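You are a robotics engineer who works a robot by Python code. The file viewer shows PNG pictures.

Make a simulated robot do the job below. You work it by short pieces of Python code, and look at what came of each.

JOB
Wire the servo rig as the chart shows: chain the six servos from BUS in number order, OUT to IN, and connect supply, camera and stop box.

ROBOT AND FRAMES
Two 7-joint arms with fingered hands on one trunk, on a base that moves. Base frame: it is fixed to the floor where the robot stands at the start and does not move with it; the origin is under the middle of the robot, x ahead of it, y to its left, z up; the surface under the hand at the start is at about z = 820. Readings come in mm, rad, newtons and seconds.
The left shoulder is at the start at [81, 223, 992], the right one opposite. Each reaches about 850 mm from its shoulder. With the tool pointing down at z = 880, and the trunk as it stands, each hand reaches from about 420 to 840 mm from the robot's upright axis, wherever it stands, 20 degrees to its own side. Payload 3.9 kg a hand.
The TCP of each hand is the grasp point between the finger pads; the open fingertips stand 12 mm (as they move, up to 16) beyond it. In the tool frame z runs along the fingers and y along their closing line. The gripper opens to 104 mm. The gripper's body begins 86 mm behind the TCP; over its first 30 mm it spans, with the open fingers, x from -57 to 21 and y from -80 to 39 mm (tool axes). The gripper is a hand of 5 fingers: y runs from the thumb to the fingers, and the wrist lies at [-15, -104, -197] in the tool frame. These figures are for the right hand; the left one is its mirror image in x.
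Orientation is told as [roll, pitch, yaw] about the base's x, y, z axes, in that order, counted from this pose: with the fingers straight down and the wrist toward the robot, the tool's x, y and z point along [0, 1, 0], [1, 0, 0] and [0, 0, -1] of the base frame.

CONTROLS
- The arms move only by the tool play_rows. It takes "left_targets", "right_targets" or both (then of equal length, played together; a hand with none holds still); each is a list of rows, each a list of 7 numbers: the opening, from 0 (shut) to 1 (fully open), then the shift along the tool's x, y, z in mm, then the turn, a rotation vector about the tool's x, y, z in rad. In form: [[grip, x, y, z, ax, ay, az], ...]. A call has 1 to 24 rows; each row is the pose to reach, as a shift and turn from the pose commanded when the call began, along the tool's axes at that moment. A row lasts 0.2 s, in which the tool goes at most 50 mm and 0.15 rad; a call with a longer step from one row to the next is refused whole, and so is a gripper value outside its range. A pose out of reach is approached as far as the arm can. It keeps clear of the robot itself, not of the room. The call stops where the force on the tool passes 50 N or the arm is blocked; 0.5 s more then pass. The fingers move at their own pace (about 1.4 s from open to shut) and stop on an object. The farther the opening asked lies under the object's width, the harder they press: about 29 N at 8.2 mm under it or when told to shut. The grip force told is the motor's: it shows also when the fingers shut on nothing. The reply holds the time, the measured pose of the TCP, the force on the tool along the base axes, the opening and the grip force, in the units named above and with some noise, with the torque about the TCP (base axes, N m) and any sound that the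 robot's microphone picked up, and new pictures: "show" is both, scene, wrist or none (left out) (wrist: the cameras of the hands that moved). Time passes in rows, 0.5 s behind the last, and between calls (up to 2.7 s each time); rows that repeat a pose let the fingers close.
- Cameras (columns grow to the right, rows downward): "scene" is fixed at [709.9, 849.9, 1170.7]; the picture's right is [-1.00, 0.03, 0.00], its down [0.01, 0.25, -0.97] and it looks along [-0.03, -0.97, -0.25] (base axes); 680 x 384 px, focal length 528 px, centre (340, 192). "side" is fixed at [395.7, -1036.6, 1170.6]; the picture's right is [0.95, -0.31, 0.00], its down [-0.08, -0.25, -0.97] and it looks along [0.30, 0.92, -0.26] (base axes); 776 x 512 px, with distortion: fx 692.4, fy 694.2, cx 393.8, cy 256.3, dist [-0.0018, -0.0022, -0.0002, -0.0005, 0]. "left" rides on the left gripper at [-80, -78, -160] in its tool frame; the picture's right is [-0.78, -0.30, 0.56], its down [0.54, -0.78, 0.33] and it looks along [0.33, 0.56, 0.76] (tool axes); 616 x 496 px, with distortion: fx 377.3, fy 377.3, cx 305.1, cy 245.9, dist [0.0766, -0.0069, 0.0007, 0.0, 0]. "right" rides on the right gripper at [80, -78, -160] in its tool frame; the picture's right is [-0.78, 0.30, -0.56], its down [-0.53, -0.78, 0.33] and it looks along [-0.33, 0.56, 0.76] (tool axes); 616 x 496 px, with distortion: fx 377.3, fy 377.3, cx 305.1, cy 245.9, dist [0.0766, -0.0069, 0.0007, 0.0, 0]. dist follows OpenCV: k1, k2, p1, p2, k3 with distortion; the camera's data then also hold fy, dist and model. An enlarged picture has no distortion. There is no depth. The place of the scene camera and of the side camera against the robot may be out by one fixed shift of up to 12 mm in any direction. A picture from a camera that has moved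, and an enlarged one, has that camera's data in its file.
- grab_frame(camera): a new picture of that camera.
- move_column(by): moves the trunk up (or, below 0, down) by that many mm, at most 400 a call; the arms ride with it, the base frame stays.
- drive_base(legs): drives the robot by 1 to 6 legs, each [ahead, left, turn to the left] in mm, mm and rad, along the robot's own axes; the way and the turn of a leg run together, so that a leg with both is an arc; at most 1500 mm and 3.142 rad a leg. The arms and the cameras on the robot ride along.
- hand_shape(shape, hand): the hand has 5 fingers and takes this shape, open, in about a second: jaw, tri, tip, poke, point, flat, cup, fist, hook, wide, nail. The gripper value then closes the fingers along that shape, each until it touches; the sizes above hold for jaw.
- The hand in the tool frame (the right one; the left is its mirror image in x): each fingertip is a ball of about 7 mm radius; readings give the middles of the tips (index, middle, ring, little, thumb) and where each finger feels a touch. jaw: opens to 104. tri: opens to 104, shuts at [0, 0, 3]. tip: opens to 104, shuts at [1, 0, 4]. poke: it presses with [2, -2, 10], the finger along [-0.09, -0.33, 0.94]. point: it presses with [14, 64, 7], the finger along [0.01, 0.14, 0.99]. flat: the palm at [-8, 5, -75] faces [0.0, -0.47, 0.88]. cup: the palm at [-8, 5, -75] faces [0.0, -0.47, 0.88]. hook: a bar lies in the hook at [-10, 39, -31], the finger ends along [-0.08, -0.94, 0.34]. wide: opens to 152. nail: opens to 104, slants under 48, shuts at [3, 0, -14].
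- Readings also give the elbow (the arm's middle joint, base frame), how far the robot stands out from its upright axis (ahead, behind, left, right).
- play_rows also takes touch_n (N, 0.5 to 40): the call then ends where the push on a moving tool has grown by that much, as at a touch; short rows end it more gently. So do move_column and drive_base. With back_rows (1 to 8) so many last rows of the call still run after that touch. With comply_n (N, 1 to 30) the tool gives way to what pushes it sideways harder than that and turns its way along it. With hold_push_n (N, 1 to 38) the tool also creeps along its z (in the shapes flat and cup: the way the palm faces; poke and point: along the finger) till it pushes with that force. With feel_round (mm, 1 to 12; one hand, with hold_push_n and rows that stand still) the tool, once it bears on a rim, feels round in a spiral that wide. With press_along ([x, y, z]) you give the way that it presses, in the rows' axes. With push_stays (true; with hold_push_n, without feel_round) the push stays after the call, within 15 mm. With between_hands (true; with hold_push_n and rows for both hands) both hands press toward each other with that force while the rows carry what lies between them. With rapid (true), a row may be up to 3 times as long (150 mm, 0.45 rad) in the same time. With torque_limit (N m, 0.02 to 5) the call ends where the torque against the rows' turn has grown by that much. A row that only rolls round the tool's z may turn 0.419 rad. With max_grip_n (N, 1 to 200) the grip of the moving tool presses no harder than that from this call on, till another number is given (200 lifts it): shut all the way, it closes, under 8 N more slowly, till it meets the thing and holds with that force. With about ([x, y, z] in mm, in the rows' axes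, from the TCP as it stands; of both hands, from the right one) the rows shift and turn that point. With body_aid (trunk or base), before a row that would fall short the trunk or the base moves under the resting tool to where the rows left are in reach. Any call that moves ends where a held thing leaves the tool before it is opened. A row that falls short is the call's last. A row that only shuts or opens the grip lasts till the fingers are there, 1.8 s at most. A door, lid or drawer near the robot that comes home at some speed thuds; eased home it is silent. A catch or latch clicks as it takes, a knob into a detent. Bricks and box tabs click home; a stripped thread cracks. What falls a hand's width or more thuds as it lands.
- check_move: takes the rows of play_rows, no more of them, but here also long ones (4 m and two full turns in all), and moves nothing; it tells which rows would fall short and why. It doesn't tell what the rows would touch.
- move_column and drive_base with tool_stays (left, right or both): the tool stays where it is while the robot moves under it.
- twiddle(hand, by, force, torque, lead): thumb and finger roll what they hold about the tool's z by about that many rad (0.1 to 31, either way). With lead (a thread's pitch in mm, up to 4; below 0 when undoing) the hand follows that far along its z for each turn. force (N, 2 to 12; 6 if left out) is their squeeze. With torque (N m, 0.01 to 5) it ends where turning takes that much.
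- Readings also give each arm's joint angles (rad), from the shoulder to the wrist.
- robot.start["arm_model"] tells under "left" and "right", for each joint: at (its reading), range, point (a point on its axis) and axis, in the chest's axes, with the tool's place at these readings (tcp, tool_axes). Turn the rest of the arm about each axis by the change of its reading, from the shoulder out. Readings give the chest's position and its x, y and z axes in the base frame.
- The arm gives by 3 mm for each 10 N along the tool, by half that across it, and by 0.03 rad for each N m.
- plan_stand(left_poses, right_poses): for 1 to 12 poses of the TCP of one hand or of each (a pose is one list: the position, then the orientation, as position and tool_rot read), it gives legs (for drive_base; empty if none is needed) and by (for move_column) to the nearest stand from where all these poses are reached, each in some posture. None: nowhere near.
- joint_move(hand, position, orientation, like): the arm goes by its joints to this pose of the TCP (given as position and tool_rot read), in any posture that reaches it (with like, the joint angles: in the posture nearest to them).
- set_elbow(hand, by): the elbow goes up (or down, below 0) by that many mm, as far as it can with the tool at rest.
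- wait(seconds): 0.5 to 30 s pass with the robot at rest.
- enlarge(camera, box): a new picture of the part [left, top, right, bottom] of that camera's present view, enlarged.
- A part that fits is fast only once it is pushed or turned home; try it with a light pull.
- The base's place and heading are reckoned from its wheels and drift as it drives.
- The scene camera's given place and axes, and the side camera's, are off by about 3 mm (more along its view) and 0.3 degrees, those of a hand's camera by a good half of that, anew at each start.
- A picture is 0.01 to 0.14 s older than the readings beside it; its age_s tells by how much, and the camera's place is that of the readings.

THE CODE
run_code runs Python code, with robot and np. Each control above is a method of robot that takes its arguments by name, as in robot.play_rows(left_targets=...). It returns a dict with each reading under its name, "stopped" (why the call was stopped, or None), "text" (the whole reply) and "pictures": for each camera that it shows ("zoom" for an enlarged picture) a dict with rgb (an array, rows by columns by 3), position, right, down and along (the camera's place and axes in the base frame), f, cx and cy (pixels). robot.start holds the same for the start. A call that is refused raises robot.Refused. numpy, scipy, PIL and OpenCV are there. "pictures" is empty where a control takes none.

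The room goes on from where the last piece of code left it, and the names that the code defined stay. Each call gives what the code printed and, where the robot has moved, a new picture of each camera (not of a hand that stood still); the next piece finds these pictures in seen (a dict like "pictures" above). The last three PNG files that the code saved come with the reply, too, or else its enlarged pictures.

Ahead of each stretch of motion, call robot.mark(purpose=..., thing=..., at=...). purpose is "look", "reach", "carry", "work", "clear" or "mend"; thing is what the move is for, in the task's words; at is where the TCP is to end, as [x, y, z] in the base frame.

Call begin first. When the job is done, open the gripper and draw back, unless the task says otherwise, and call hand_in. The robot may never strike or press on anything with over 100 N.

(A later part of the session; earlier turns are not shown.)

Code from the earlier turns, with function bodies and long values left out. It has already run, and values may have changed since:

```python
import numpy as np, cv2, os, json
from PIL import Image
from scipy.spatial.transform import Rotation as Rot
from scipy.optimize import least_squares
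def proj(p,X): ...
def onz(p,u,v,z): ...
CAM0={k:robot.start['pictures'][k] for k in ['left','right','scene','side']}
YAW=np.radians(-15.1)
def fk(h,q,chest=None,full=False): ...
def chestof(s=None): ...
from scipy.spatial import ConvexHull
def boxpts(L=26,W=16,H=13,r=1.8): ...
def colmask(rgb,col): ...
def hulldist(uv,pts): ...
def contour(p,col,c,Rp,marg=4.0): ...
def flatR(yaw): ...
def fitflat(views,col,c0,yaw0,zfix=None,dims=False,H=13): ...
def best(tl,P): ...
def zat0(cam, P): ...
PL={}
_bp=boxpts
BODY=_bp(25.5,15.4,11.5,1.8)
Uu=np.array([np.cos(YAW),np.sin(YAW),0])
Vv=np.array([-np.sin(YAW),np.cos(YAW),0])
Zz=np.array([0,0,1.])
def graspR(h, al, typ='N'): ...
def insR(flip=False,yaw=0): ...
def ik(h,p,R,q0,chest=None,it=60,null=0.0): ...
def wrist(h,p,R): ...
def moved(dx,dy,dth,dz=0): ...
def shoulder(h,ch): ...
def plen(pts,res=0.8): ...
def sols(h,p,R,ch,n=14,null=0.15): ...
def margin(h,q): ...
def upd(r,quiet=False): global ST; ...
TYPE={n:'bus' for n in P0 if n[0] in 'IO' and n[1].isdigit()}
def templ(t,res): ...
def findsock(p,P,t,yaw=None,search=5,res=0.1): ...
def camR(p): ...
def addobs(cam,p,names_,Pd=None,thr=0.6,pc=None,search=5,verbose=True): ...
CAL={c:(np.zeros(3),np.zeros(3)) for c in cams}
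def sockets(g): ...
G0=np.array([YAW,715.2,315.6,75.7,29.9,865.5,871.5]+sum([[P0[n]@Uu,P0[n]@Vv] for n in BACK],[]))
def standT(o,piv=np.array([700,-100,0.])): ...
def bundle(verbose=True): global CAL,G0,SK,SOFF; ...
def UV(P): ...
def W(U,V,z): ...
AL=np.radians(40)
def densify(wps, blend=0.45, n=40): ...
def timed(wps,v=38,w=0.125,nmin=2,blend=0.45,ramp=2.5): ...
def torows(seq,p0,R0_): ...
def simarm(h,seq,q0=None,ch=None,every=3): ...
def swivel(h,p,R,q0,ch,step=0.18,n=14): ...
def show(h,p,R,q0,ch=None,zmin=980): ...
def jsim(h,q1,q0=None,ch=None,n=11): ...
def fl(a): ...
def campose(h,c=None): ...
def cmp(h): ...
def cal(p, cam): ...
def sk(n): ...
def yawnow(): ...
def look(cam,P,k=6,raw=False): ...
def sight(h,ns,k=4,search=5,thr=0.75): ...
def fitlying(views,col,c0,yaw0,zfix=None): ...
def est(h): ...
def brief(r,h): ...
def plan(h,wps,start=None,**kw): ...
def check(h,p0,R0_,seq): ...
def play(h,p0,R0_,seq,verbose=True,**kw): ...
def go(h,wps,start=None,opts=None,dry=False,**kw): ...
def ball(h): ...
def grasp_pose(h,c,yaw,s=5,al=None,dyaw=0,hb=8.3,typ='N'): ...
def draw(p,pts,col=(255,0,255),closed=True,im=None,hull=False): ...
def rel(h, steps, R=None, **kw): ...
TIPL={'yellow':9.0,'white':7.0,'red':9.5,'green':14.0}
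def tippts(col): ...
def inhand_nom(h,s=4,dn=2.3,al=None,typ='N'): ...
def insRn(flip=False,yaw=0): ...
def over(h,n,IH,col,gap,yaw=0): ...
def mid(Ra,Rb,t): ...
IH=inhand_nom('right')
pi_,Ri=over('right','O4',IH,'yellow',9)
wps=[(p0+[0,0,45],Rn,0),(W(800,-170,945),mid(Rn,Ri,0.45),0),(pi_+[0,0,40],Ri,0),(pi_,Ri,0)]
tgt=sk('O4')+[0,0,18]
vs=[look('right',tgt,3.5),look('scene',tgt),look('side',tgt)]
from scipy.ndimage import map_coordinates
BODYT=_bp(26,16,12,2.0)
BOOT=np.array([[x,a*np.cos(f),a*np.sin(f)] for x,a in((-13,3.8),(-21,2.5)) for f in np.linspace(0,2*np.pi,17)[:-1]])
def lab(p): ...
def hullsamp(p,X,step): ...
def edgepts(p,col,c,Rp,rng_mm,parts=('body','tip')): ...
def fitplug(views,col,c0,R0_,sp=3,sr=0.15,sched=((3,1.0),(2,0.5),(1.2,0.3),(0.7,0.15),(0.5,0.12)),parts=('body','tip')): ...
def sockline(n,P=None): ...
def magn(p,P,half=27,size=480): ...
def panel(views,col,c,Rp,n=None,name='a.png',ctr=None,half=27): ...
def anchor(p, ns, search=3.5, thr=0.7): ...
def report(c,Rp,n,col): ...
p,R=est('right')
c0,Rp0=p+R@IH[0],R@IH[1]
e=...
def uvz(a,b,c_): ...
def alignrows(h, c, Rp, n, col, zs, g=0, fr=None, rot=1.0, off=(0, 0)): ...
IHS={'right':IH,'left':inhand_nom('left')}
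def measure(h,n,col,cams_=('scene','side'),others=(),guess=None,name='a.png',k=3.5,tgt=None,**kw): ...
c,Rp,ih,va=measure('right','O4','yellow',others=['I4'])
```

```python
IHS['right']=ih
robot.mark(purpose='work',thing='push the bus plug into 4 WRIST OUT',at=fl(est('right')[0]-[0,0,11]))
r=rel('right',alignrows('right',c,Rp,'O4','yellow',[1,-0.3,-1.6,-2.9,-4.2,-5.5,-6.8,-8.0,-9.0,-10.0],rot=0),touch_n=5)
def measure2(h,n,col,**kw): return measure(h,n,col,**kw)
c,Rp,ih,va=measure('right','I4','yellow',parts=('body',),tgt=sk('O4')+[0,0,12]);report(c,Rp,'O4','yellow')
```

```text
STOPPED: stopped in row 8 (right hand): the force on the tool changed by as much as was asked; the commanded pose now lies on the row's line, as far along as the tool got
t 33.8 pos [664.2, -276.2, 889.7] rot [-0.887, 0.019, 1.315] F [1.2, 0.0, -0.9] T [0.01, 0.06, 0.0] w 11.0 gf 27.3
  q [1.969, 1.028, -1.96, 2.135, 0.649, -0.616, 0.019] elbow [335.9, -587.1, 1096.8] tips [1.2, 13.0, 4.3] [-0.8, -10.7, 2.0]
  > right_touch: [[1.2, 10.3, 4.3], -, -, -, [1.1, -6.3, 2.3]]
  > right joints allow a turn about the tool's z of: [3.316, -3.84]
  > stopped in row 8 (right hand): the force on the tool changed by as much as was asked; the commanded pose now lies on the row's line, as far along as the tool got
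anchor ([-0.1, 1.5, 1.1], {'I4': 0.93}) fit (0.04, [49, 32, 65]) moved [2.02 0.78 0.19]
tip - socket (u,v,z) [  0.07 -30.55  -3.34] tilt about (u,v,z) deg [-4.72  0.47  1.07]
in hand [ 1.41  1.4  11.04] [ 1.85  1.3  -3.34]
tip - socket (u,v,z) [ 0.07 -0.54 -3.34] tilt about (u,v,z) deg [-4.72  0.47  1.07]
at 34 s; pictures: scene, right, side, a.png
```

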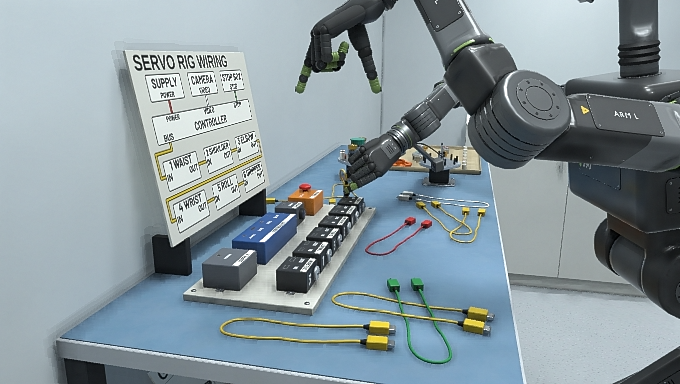

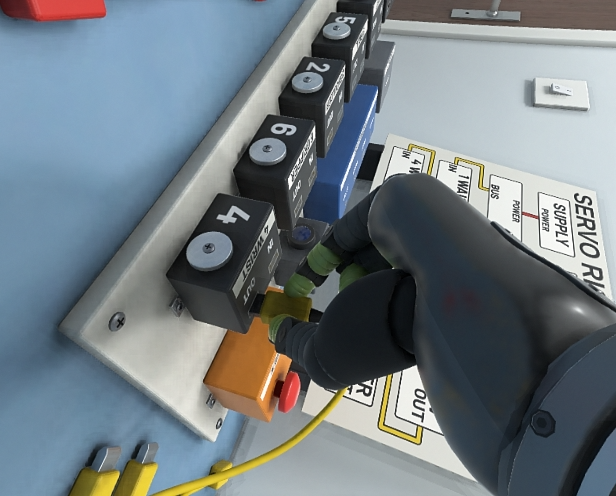

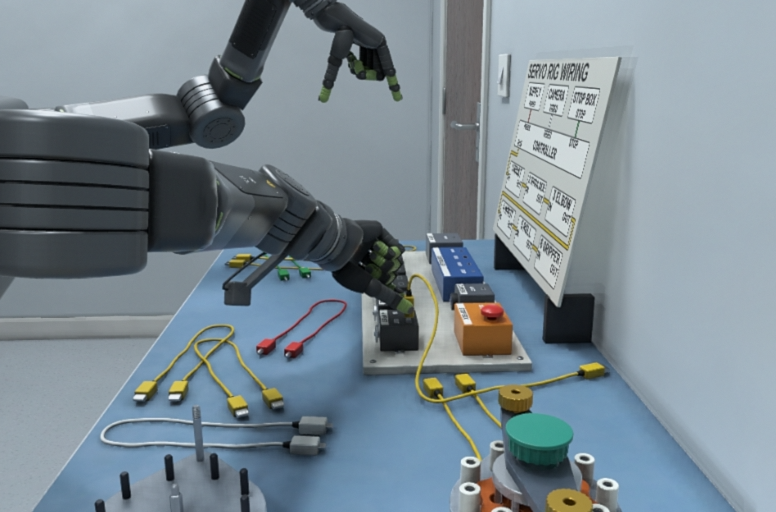

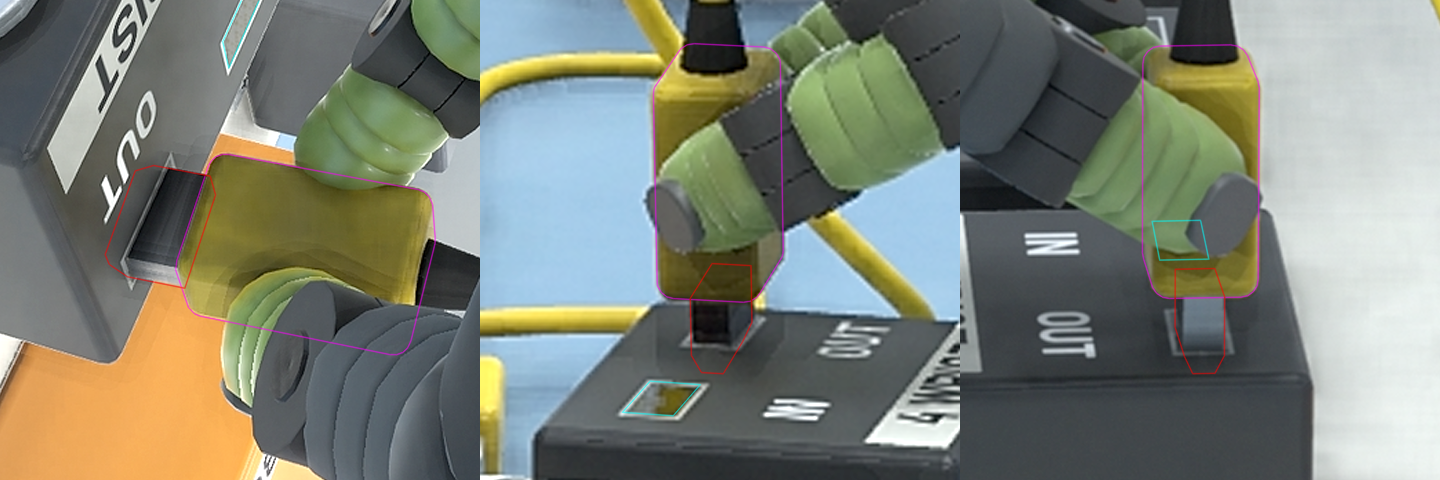

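```python
st=[(0,uvz(0,-0.9,0),uvz(0.015,0,0)),(0,uvz(0,-1.6,-0.5),uvz(0.03,0,0))]+[(0,uvz(0,-1.6,-d),uvz(0.03,0,0)) for d in(1.7,2.9,4.1,5.3,6.5,7.5,8.5,9.5)]
r=rel('right',st,touch_n=16)
c,Rp,ih,va=measure('right','I4','yellow',parts=('body',),tgt=sk('O4')+[0,0,12]);report(c,Rp,'O4','yellow')
```

```text
t 36.3 pos [663.3, -276.7, 886.6] rot [-0.896, -0.019, 1.311] F [-1.8, 0.4, 9.9] T [0.0, -0.01, 0.01] w 11.3 gf 28.3
  q [1.916, 1.051, -1.93, 2.136, 0.576, -0.593, 0.065] elbow [335.1, -593.7, 1083.5] tips [0.5, 14.2, 3.7] [0.3, -10.1, 2.1]
  > right_touch: [[0.8, 9.6, 3.9], -, -, -, [-0.1, -6.4, 3.1]]
  > right joints allow a turn about the tool's z of: [3.316, -3.84]
anchor ([-0.3, 1.9, 1.2], {'I4': 0.85}) fit (0.09, [49, 36, 65]) moved [1.08 1.15 1.88]
tip - socket (u,v,z) [  0.15 -30.24  -5.34] tilt about (u,v,z) deg [-3.82 -0.5   1.54]
in hand [0.78 1.55 9.25] [ 2.03  1.   -4.58]
tip - socket (u,v,z) [ 0.15 -0.24 -5.34] tilt about (u,v,z) deg [-3.82 -0.5   1.54]
at 36 s; pictures: scene, right, side, a.png
```

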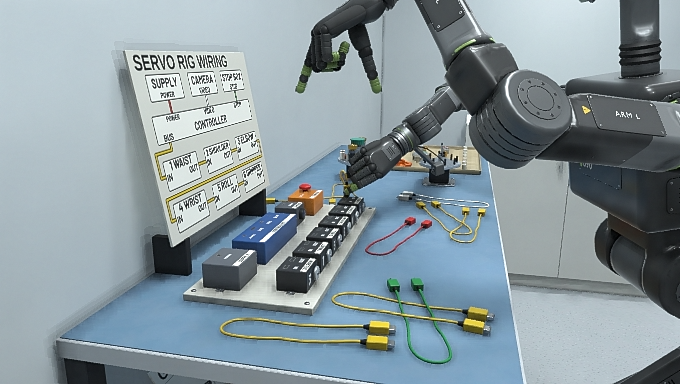

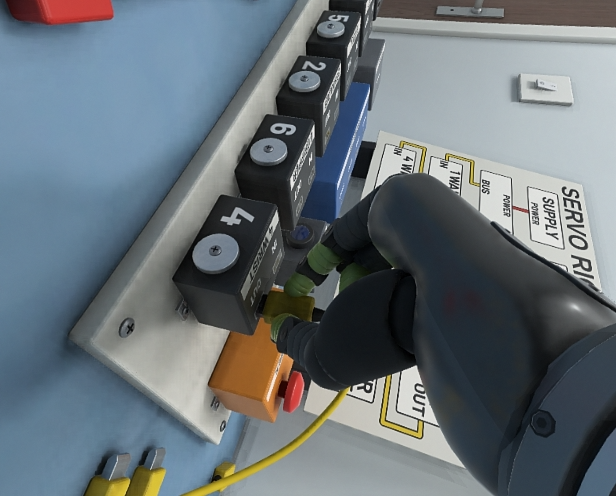

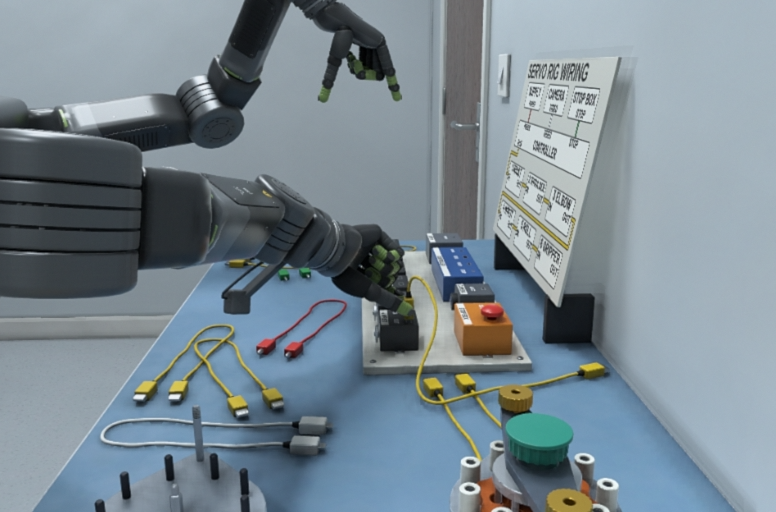

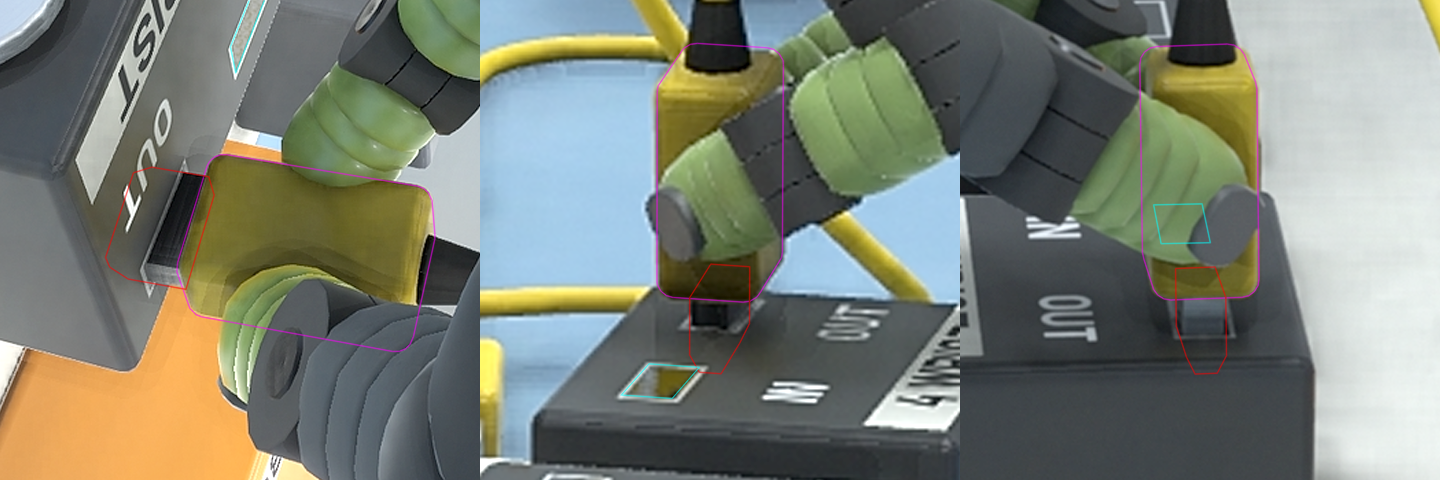

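```python
st=[(0,uvz(0,-0.4,-0.5),uvz(0.02,0,0))]+[(0,uvz(0,-0.8,-d),uvz(0.04,0,0)) for d in(1.5,2.7,3.9,5.1,6.3,7.3)]
r=rel('right',st,touch_n=12)
c,Rp,ih,va=measure('right','I4','yellow',parts=('body',),tgt=sk('O4')+[0,0,12]);report(c,Rp,'O4','yellow')
```

```text
t 37.8 pos [661.8, -277.7, 882.1] rot [-0.903, -0.057, 1.314] F [-3.0, -1.8, 15.5] T [0.07, 0.01, 0.02] w 11.4 gf 29.4
  q [1.868, 1.073, -1.906, 2.135, 0.515, -0.557, 0.103] elbow [331.5, -594.6, 1076.6] tips [0.5, 14.2, 3.7] [0.3, -10.1, 2.1]
  > right_touch: [[0.8, 10.5, 2.9], -, -, -, [-0.3, -6.1, 1.9]]
  > right joints allow a turn about the tool's z of: [3.316, -4.014]
  > heard: snap
anchor ([-0.7, 2.1, -0.1], {'I4': 0.88}) fit (0.08, [46, 36, 61]) moved [1.71 1.17 2.53]
tip - socket (u,v,z) [ -0.4  -30.39  -9.09] tilt about (u,v,z) deg [-0.75  0.42  3.41]
in hand [-0.06  1.84  9.36] [ 0.14  2.1  -5.17]
tip - socket (u,v,z) [-0.4  -0.38 -9.09] tilt about (u,v,z) deg [-0.75  0.42  3.41]
at 38 s; pictures: scene, right, side, a.png
```

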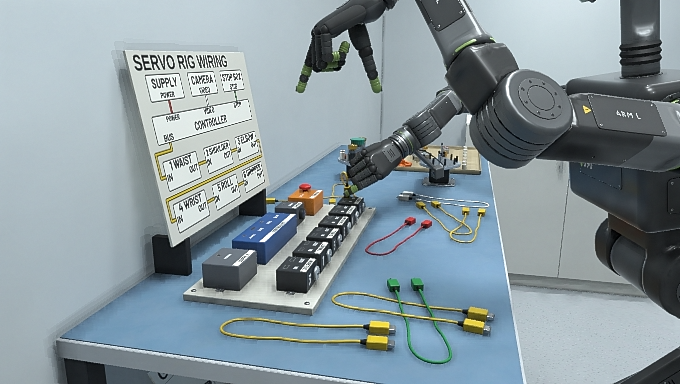

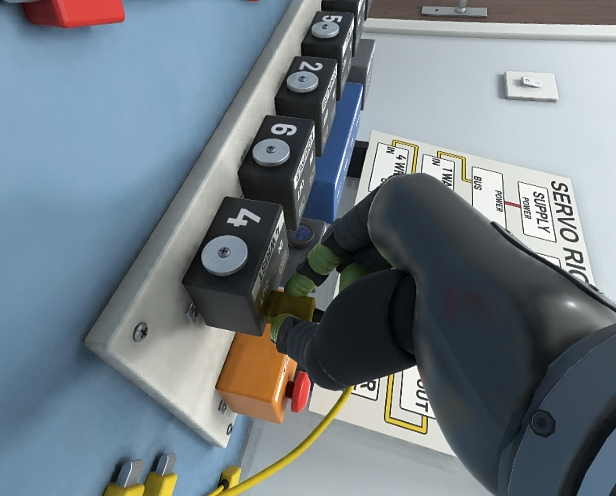

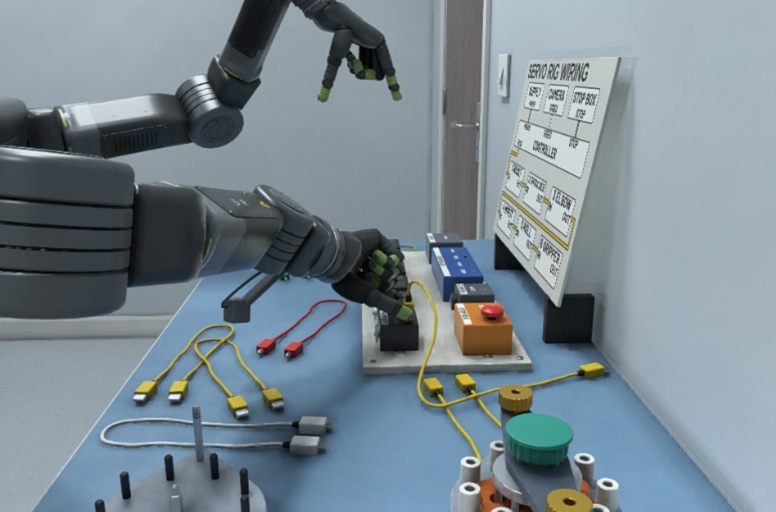

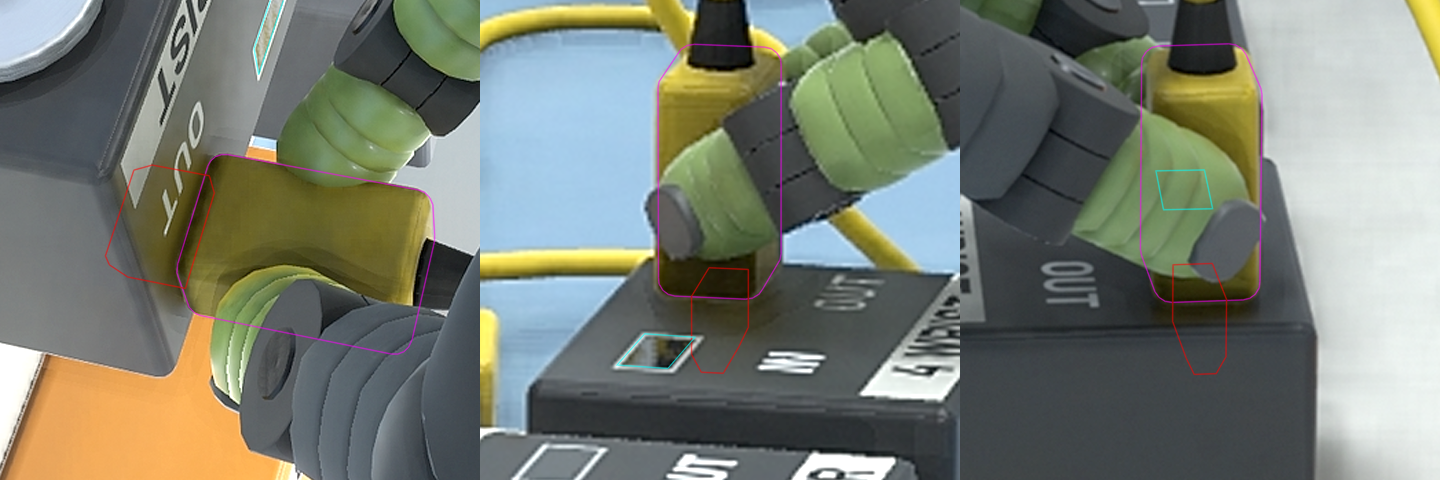

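```python
r=rel('right',[(0,uvz(0,0,d)) for d in(3,6,8.5,10.5,11.5)])
c,Rp,ih,va=measure('right','I4','yellow',parts=('body',),tgt=sk('O4')+[0,0,12]);report(c,Rp,'O4','yellow')
bundle()
for cm in('side','scene'): Image.fromarray(look(cm,W(900,-200,826),4)['rgb']).save(cm+'.png')
```

```text
t 39.0 pos [663.2, -279.0, 883.8] rot [-0.891, -0.053, 1.312] F [0.3, 0.7, -0.9] T [-0.08, -0.01, 0.03] w 11.3 gf 29.1
  q [1.892, 1.072, -1.915, 2.138, 0.559, -0.565, 0.08] elbow [328.9, -594.0, 1077.8] tips [1.0, 13.3, 4.1] [2.1, -10.3, 2.1]
  > right_touch: [[0.6, 10.0, 4.0], -, -, -, [1.7, -6.0, 1.4]]
  > right joints allow a turn about the tool's z of: [3.316, -4.014]
anchor ([-0.4, 2.1, 1.1], {'I4': 0.84}) fit (0.09, [45, 35, 65]) moved [0.6  1.09 0.24]
tip - socket (u,v,z) [ -0.3  -30.27  -9.07] tilt about (u,v,z) deg [0.48 0.6  1.35]
in hand [2.36 1.35 9.94] [ 0.65  1.62 -2.54]
tip - socket (u,v,z) [-0.3  -0.26 -9.07] tilt about (u,v,z) deg [0.48 0.6  1.35]
left [-0.91 -4.83  3.85] [-0.28 -0.14 -0.  ] rms 0.32
right [-0.37  1.26 -2.28] [0.17 0.15 0.03] rms 0.22
scene [-7.13  3.57 -8.32] [ 0.08  0.06 -0.29] rms 0.05
side [7.93 3.87 6.95] [-0.13 -0.17  0.13] rms 0.04
yaw -15.07 [717.91 318.52  76.06  30.01 863.95 869.71] [829.08 313.73 828.96 218.58 828.95 178.47 828.92 138.5  828.91  98.42 829.01  13.41 829.   -64.55] {0: (array([0., 0.]), np.float64(0.0)), 1: (array([-1.07,  0.45]), np.float64(-0.02))}
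at 39 s; pictures: scene, side, a.png, side.png, scene.png
```

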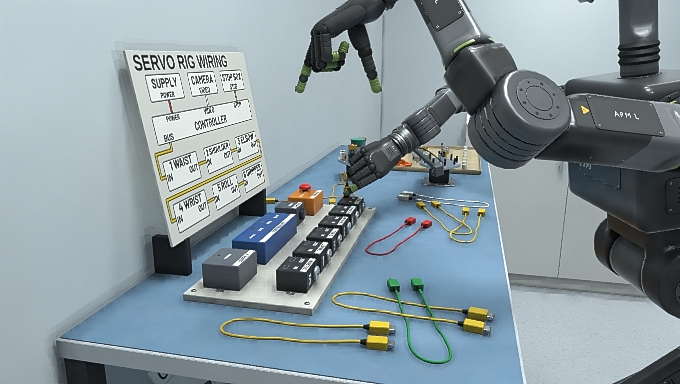

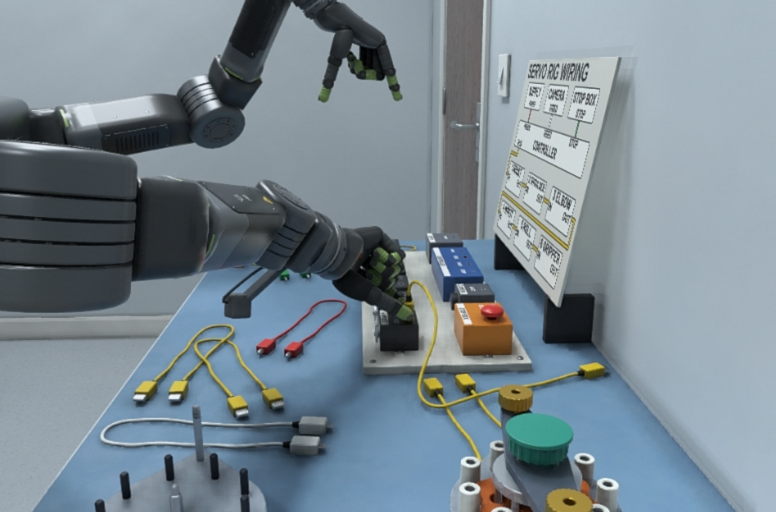

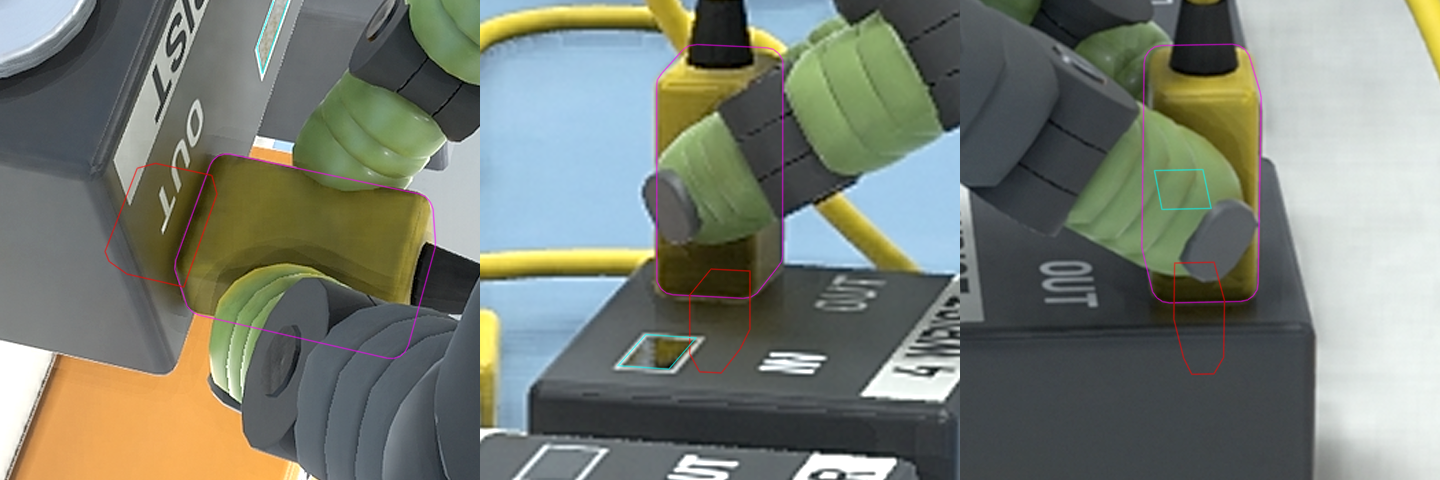

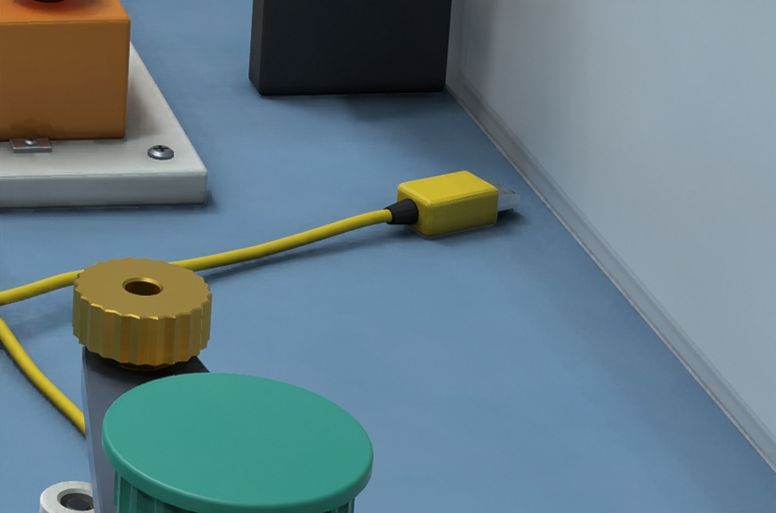

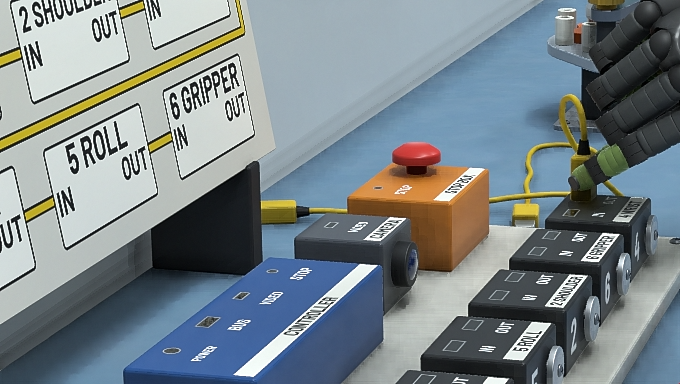

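```python
def findlying(col,c0,cams_=('side','scene'),yaws=None,k=5,name='a.png',z=825.3,rad=0):
    vs=[look(cm,c0,k if cm in('side','scene') else 3.5) for cm in cams_];best_=None
    for yw in (yaws if yaws is not None else np.arange(0,180,20)):
        try: a,e=fitlying(vs,col,c0,np.radians(yw),z)
        except Exception as ex: continue
        sc=0
        for p in vs:
            m=colmask(p['rgb'],col)>0;uv=proj(p,a[:3]+BODY@flatR(a[3]).T);mk=np.zeros(m.shape,np.uint8);cv2.fillConvexPoly(mk,uv[ConvexHull(uv).vertices].astype(np.int32),1)
            sc+=(m&(mk>0)).sum()/max(1,mk.sum())
        if best_ is None or sc-e>best_[0]: best_=(sc-e,a,e)
    _,a,e=best_;print('plug',a[:3],'UV',UV(a[:3]),'yaw',round(np.degrees(a[3]),1),'rel rig',round(np.degrees(a[3]-YAW),1),'err',round(e,2))
    panel(vs,col,a[:3],flatR(a[3]),None,name,ctr=a[:3]);return a
c0=onz(cal(CAM0['side'],'side'),593,371,826);print(UV(c0))
a=findlying('yellow',c0,yaws=[-15,0,15,30]);PL['F2']=a
for k in('E1','E2'): PL[k]=findlying('yellow',PL[k][:3],cams_=('side','right'),yaws=[87],name='b.png')
```

```text
[ 928.2 -167.   826. ]
plug [ 852.6  -400.64  825.3 ] UV [ 927.5 -164.7  825.3] yaw 5.8 rel rig 20.9 err 0.06
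plug [ 661.73 -378.84  825.3 ] UV [ 737.6 -193.4  825.3] yaw 94.2 rel rig 109.3 err 0.49
plug [ 700.05 -381.61  825.3 ] UV [ 775.3 -186.1  825.3] yaw 87.5 rel rig 102.6 err 0.55
at 39 s; pictures: a.png, b.png
```

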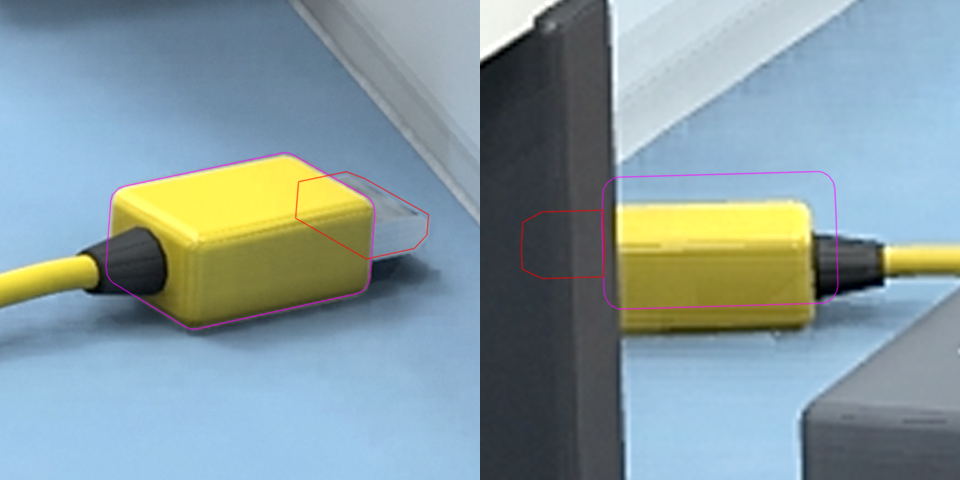

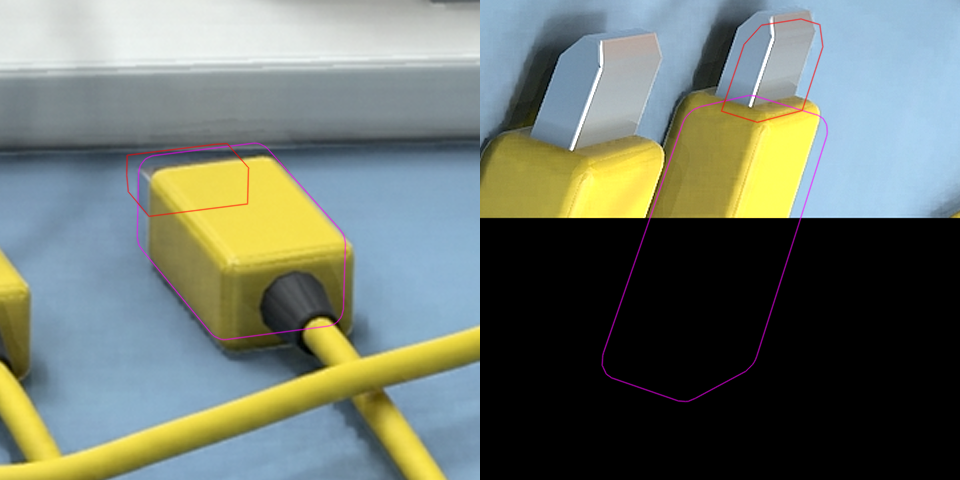

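```python
CAL['right']=(np.array([-1.08,2.77,-4.11]),np.radians([0.18,0.14,0.04]));CAL['left']=(np.array([-0.91,-3.07,2.21]),np.radians([-0.28,-0.14,0.01]))
def ball(h): return np.array([1.2 if h=='right' else -1.2,0,6.0])
a=findlying('yellow',PL['F2'][:3]+[0,4,-2],yaws=[5],z=None);PL['F2']=a
def seg(a,b,ra,rb,n=5): return [list(np.array(a)*(1-t)+np.array(b)*t)+[ra*(1-t)+rb*t] for t in np.linspace(0,1,n)]
def handmodel(h,gap=28):
    o=gap/2;S=[]
    S+=seg((1,-o-7,5),(0,-o-18,-16),8.5,9)+seg((0,-o-18,-16),(0,-41-o*0.35,-48),9,12)+seg((0,-41-o*0.35,-48),(0,-33,-85),13,16)
    S+=seg((1,o+6.5,6),(2,o+14,-9),7.5,8)+seg((2,o+14,-9),(4,28+o*0.4,-34),8,9)+seg((4,28+o*0.4,-34),(8,30,-80),9,10)
    for x,y,z in((-11,32,-28),(-28,24,-32),(-44,14,-42)): S+=seg((x,y,z),(x,y,-80),9,9)+seg((x,y,z),(x+2,y-24,z+1),8,8,3)+seg((x+2,y-24,z+1),(x+4,-8,z-20),8,7,3)
    for x in(-42,-25,-8,8): S+=seg((x,22,-85),(x*0.5-8,-52,-115),15,22)
    ax=np.array([0,.6,.8]);e2=np.array([0,.8,-.6]);wc=np.array([-15,-104,-197.])
    for d in(78,55):
        for f in np.linspace(0,2*np.pi,12,endpoint=False): S.append(list(wc+ax*d+27*(np.cos(f)*np.array([1,0,0])+np.sin(f)*e2))+[11])
    S.append(list(wc)+[52]);S.append([85,-86,-171,23]);S+=seg((85,-95,-165),(20,-105,-150),9,12)
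    S=np.array(S,float)
    if h=='left': S[:,0]*=-1
    return S
def obstacles():
    U0,V0=G0[1],G0[2];O={};ub=G0[7]
    for i,n in enumerate('315264'): O['servo'+n]=([U0-42,V0-76*i-43,817],[U0+10,V0-76*i+13,864])
    O['supply']=([ub-47,G0[8]-35,817],[ub+11,G0[8]+35,870]);O['ctrl']=([ub-47,G0[16]-25,817],[ub+11,G0[10]+25,870]);O['camera']=([ub-46,G0[18]-25,817],[ub+11,G0[18]+25,870])
    O['stopbox']=([ub-47,G0[20]-62,817],[ub+11,G0[20]+20,870]);O['button']=([ub-27,G0[20]-56,870],[ub+4,G0[20]-25,892])
    O['plate']=([U0-62,-152,817],[ub+27,369,830]);O['wall']=([971,-2000,0],[1200,2000,2000])
    O['footR']=([897,-65,817],[960,-50,885]);O['footL']=([897,275,817],[960,295,885])
    return O
def clear(h,p,R,gap=28,extra=None,show=4):
    S=handmodel(h,gap);X=p+S[:,:3]@R.T;Q=np.stack([X@Uu,X@Vv,X[:,2]],1);out={}
    O=obstacles();O.update(extra or {})
    for k,(lo,hi) in O.items():
        d=np.linalg.norm(np.maximum(0,np.maximum(np.array(lo)-Q,Q-np.array(hi))),axis=1)-S[:,3];out[k]=(d.min(),d.argmin())
    e=np.array([52,0,296.]);e/=np.linalg.norm(e);Qc=Q-np.array([901,0,880.]);s_=Qc@e;nn=Qc@np.array([e[2],0,-e[0]])
    d=np.sqrt(np.maximum(0,np.maximum(-s_,s_-301))**2+np.maximum(0,np.maximum(-95-Q[:,1],Q[:,1]-324))**2+np.maximum(0,-nn)**2)-S[:,3];out['chart']=(d.min(),d.argmin())
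    for k,cx in(('fix1',[620,-671]),('fix2',[372,-612])):
        d=np.hypot(np.maximum(0,np.linalg.norm(X[:,:2]-cx,axis=1)-62),np.maximum(0,X[:,2]-940))-S[:,3];out[k]=(d.min(),d.argmin())
    return [(k,round(float(v[0]),1),S[v[1],:3].round().astype(int).tolist()) for k,v in sorted(out.items(),key=lambda kv:kv[1][0])[:show]]
for al in(30,35,40):
    for dy in(0,6):
        pg,Rg=grasp_pose('right',PL['F2'][:3],PL['F2'][3],s=5,al=np.radians(al),dyaw=np.radians(dy));print(al,dy,clear('right',pg,Rg))
```

```text
plug [ 855.15 -397.06  823.38] UV [ 929.1 -160.6  823.4] yaw 5.8 rel rig 20.9 err 0.04
30 0 [('button', 11.5, [-29, -52, -115]), ('plate', 20.2, [-42, -10, -41]), ('chart', 23.2, [85, -86, -171]), ('stopbox', 26.8, [0, -43, -57])]
30 6 [('button', 19.7, [-20, -52, -115]), ('stopbox', 25.5, [0, -43, -57]), ('plate', 25.9, [-42, -10, -41]), ('wall', 30.0, [1, 20, 6])]
35 0 [('button', 8.9, [-29, -52, -115]), ('plate', 17.9, [-42, -10, -41]), ('stopbox', 20.8, [-29, -52, -115]), ('chart', 30.8, [0, -46, -48])]
35 6 [('button', 16.1, [-29, -76, -121]), ('stopbox', 21.9, [0, -43, -57]), ('plate', 24.1, [-42, -10, -41]), ('wall', 30.0, [1, 20, 6])]
40 0 [('button', 3.2, [-29, -76, -121]), ('stopbox', 15.1, [-29, -52, -115]), ('plate', 16.5, [-42, -10, -41]), ('wall', 32.0, [1, 20, 6])]
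40 6 [('button', 11.8, [-15, -79, -118]), ('stopbox', 18.9, [0, -43, -57]), ('plate', 23.2, [-42, -10, -41]), ('wall', 30.0, [1, 20, 6])]
at 39 s; pictures: a.png
```

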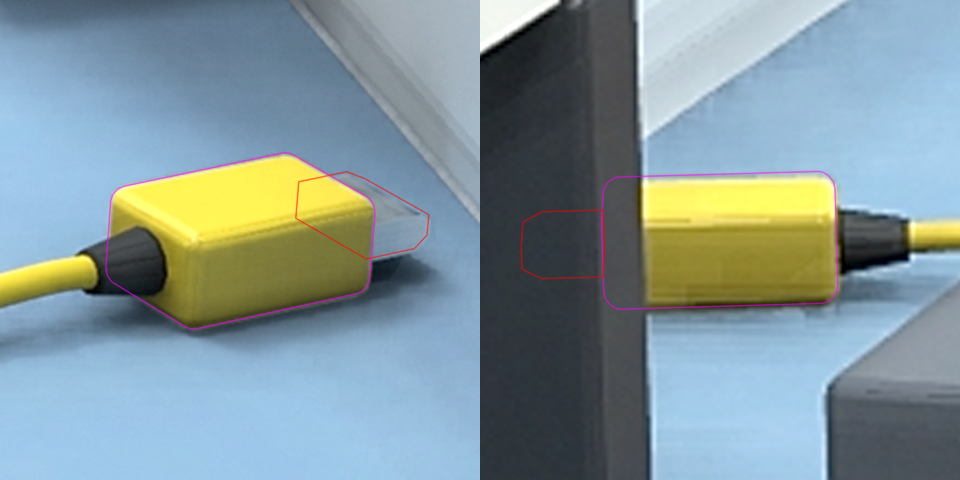

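```python
def overlay_hand(cm,h,gap=14,k=3,name='a.png',off=(0,0,0)):
    p,R=est(h);p=p+off;S=handmodel(h,gap);X=p+S[:,:3]@R.T;v=look(cm,p+R@np.array([0,-40,-95]),k);mk=np.zeros(v['rgb'].shape[:2],np.uint8)
    for x,s in zip(X,S):
        u,w=proj(v,x);cv2.circle(mk,(int(u),int(w)),int(s[3]*v['f']/((x-v['position'])@v['along'])),1,-1)
    im=v['rgb'].copy();cs,_=cv2.findContours(mk,cv2.RETR_LIST,cv2.CHAIN_APPROX_NONE);cv2.drawContours(im,cs,-1,(255,0,255),1);Image.fromarray(im).save(name)
overlay_hand('side','right',k=2.5,off=uvz(1,2.8,0));overlay_hand('scene','right',k=4,name='b.png',off=uvz(1,2.8,0))
```

```text
at 39 s; pictures: a.png, b.png
```

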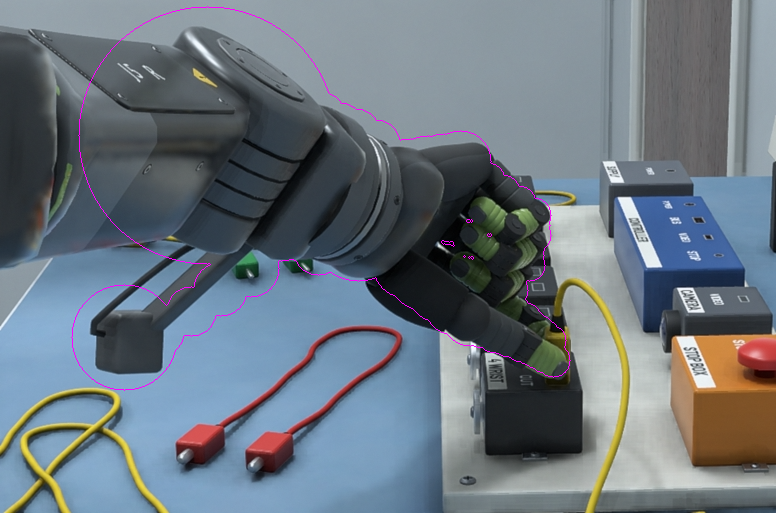

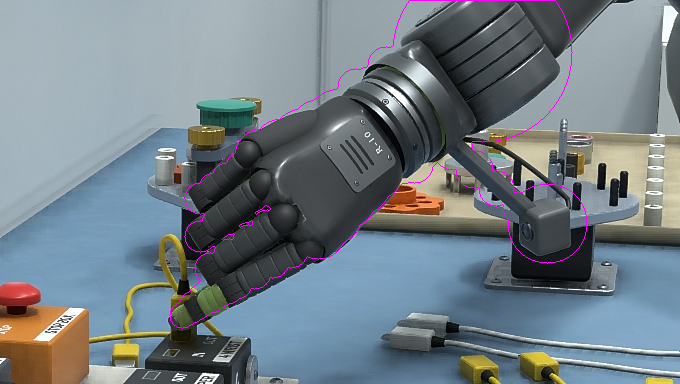

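```python
def plugbox(n,top=66):
    q=UV(SK[n]);return {'plug'+n:([q[0]-6,q[1]-8,q[2]],[q[0]+6,q[1]+8,q[2]+34])}
DONE=['O4']
def pathclear(h,seq,skip=(),gap=28,every=2,extra=None):
    ex={}
    for n in DONE:
        if n not in skip: ex.update(plugbox(n))
    ex.update(extra or {});worst={}
    for i,(p,R,g) in enumerate(seq):
        for k,d,w in clear(h,p,R,max(14,g*104),ex,show=30):
            if k not in worst or d<worst[k][0]: worst[k]=(d,i,w)
    print('clear',[(k,)+v for k,v in sorted(worst.items(),key=lambda kv:kv[1][0])[:6]])
def dry(h,wps,start=None,skip=(),every=4,**kw):
    p0,R0_,seq=plan(h,wps,start,**kw);print(len(seq),'rows;',check(h,p0,R0_,seq).split('\n'+h+' fingertips')[0]);simarm(h,seq,every=every);pathclear(h,seq,skip);return seq
alF=np.radians(31)
pg,Rg=grasp_pose('right',PL['F2'][:3]+[0,0,3],PL['F2'][3],s=5,al=alF,dyaw=np.radians(2))
p0,Rn=est('right')
wps=[(p0-Rn[:,2]*30+[0,0,8],Rn,0.32),(W(700,-150,975),mid(Rn,Rg,0.25),0.32),(W(850,-210,945),mid(Rn,Rg,0.8),0.3),(pg+uvz(-8,-6,55),Rg,0.28),(pg+[0,0,22],Rg,0.28)]
seq=dry('right',wps,skip=['O4'],w=0.14)
print(np.degrees(Rot.from_matrix(Rg@Rn.T).as_rotvec()))
```

```text
24 rows; every row is in reach
0 [ 655. -277.  893.] [ 1.91  1.08 -1.91  2.16  0.58 -0.58  0.07] m 0.35 el [ 327. -597. 1083.] err 0.0 0.0
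4 [ 638. -307.  951.] [ 1.9   1.19 -1.74  2.3   0.48 -0.82  0.51] m 0.21 el [ 295. -614. 1077.] err 0.0 0.0
8 [ 661. -345.  969.] [ 1.82  1.16 -1.63  2.27  0.36 -1.1   1.02] m 0.25 el [ 305. -610. 1069.] err 0.0 0.0
12 [ 707. -380.  959.] [ 1.73  1.04 -1.56  2.07  0.34 -1.33  1.45] m 0.44 el [ 342. -589. 1058.] err 0.0 0.0
16 [ 753. -414.  947.] [ 1.67  0.9  -1.46  1.79  0.45 -1.49  1.78] m 0.51 el [ 378. -560. 1048.] err 0.0 0.0
20 [ 816. -408.  905.] [ 1.6   0.63 -1.36  1.33  0.55 -1.56  2.1 ] m 0.45 el [ 433. -495. 1027.] err 0.0 0.0
23 [ 846. -398.  855.] [ 1.54  0.49 -1.34  1.07  0.55 -1.48  2.2 ] m 0.53 el [ 452. -454. 1007.] err 0.0 0.0
clear [('servo4', 16.2, 0, [1, -14, 5]), ('chart', 30.1, 23, [0, -46, -48]), ('wall', 31.1, 23, [1, 21, 6]), ('button', 32.6, 23, [-29, -52, -115]), ('stopbox', 35.0, 23, [0, -46, -48]), ('plate', 38.7, 23, [-42, -10, -41])]
[ 107.13   -3.45 -120.27]
at 39 s; pictures: scene, side
```

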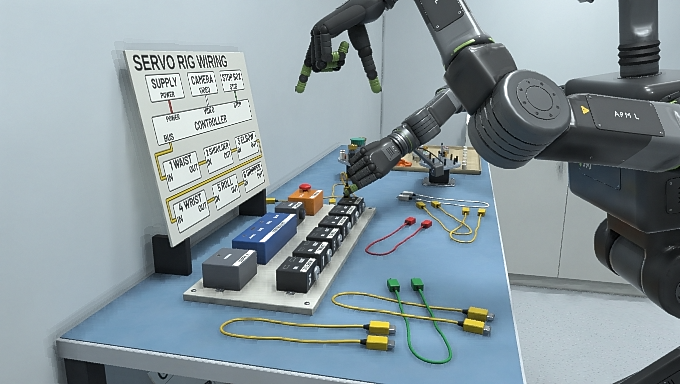

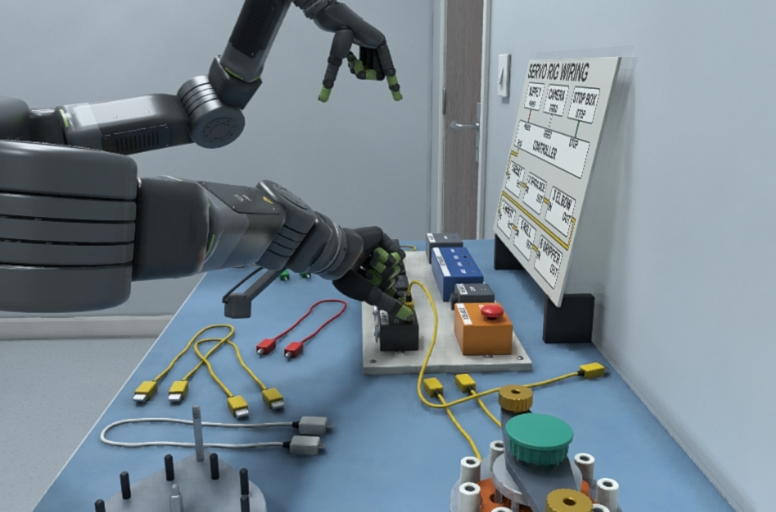

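```python
def release(h,thing,g=0.3,back=30,up=8,side=0):
    p,R=est(h);d=-R[:,2]*back+Zz*up;s=R[:,1]*side
    robot.mark(purpose='clear',thing=thing,at=fl(p+d))
    return rel(h,[(g,s*0.6),(g,s),(g,s+d*0.2),(g,s+d*0.6),(g,s+d)],R=R)
release('right','bus plug in 4 WRIST OUT')
robot.mark(purpose='reach',thing='second plug of the cable from 4 OUT to 5 IN',at=fl(pg))
r=go('right',wps[1:],w=0.135)
```

```text
t 41.4 pos [639.5, -273.3, 911.9] rot [-0.889, -0.052, 1.31] F [-0.2, 0.0, 0.3] T [0.01, 0.02, 0.01] w 30.3 gf 0.0
  q [1.965, 1.108, -1.901, 2.232, 0.639, -0.635, 0.056] elbow [318.7, -601.4, 1089.7] tips [-0.4, 23.4, 4.1] [-0.1, -23.9, 3.3]
  > right joints allow a turn about the tool's z of: [3.142, -4.014]
t 46.8 pos [848.7, -396.4, 852.6] rot [0.541, 0.0, -1.438] F [-0.7, 0.3, 0.4] T [0.0, -0.03, -0.03] w 28.4 gf 0.1
  q [1.536, 0.489, -1.326, 1.08, 0.541, -1.484, 2.201] elbow [454.1, -455.1, 1006.4] tips [0.5, 21.3, 3.8] [0.0, -23.3, 2.9]
  > right joints allow a turn about the tool's z of: [0.698, -2.793]
at 47 s; pictures: scene, right, side
```

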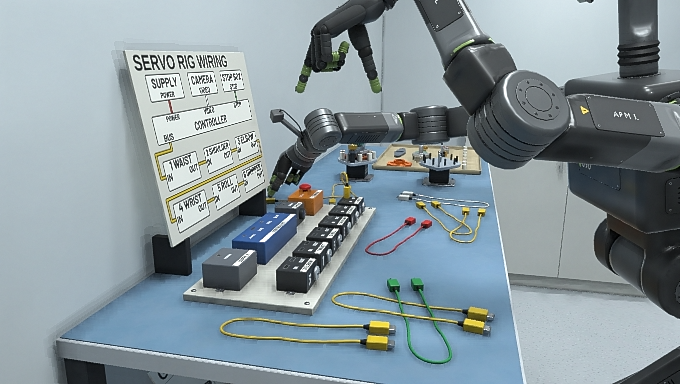

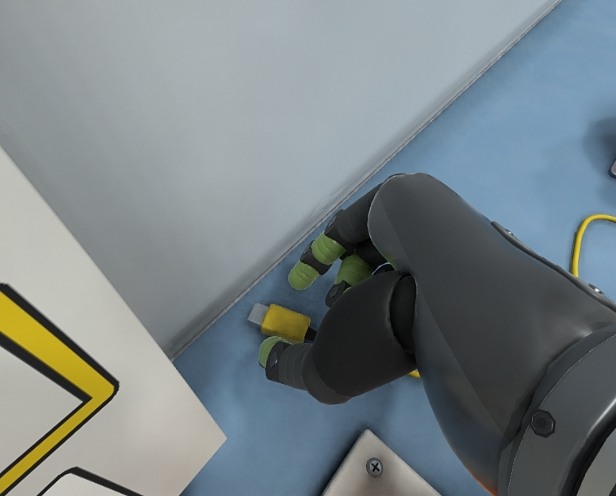

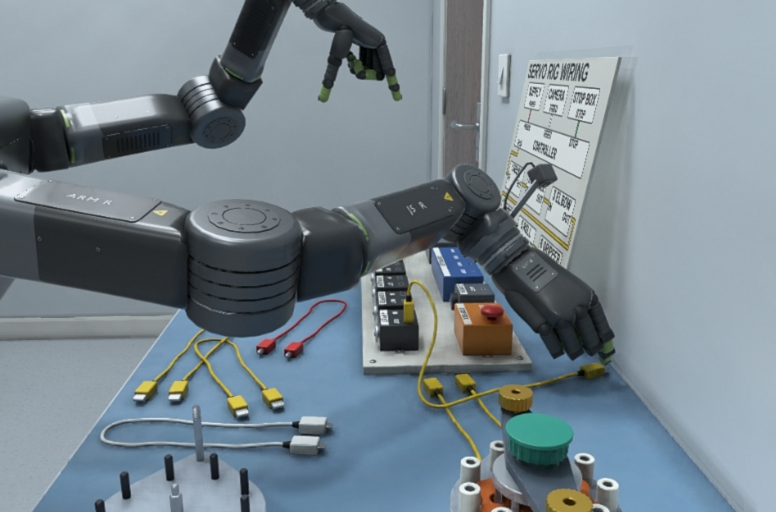

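```python
def fitflat2(views,col,c0,yaw0,sz=2.0,sched=((3,1.0),(2,0.5),(1.2,0.3),(0.7,0.15),(0.5,0.12)),roll=0.0):
    x=np.zeros(4);Rr=Rot.from_euler('x',roll).as_matrix()
    for it,(rg,fs) in enumerate(sched):
        E=[edgepts(p,col,c0+x[:3],flatR(yaw0+x[3])@Rr,rg,('body','tip') if it>0 or col=='white' else('body',)) for p in views]
        def f(y,prior=True):
            c,Rp=c0+y[:3],flatR(yaw0+y[3])@Rr
            r=[((proj(p,c+X@Rp.T).reshape(-1,2)-Q)*N).sum(1)/sc*w for p,(X,Q,N,w,sc) in zip(views,E) if len(X)]
            return np.concatenate(r+([[y[2]/sz*fs*3]] if prior else []))
        s=least_squares(f,x,loss='cauchy',f_scale=fs,x_scale=[1,1,1,.05]);x=s.x
    return c0+x[:3],yaw0+x[3],(round(float(np.median(np.abs(f(x,False)))),2),[len(a[0]) for a in E])
def relpick(h,col,c0,yaw0,name='a.png',z=826.0,pre=True):
    raw=look(h,c0,4,raw=True);v=cal(raw,h);c0=np.array([c0[0],c0[1],z])
    if pre and col!='white':
        a,e=fitlying([v],col,c0,yaw0,z);c0,yaw0=a[:3],a[3]
    c,yw,e=fitflat2([v],col,c0,yaw0);print('plug',c,UV(c),'yaw',round(np.degrees(yw),1),e)
    panel([v],col,c,flatR(yw),None,name,ctr=c,half=30);return c,yw,campose(h,raw)
c,yw,(pc,Rc)=relpick('right','yellow',PL['F2'][:3],PL['F2'][3])
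pg2,Rg2=grasp_pose('right',c,yw,s=5,al=alF,dyaw=np.radians(2));print('shift',pg2-pc,np.degrees(Rot.from_matrix(Rg2@Rc.T).as_rotvec()));cmp('right')
Image.fromarray(look('side',W(830,-120,900),4)['rgb']).save('b.png');Image.fromarray(look('scene',W(850,-120,900),5)['rgb']).save('c.png')
```

```text
plug [ 855.03 -398.53  824.9 ] [ 929.3 -162.   824.9] yaw 5.0 (0.01, [139])
shift [ -1.94  -2.36 -23.59] [ 0.06 -0.   -0.77]
right cam-derived [ 847.9  -397.1   855.32] minus reading [-0.8  -0.7   2.72] [-0.001, 0.0, 0.0023]
at 47 s; pictures: a.png, b.png, c.png
```

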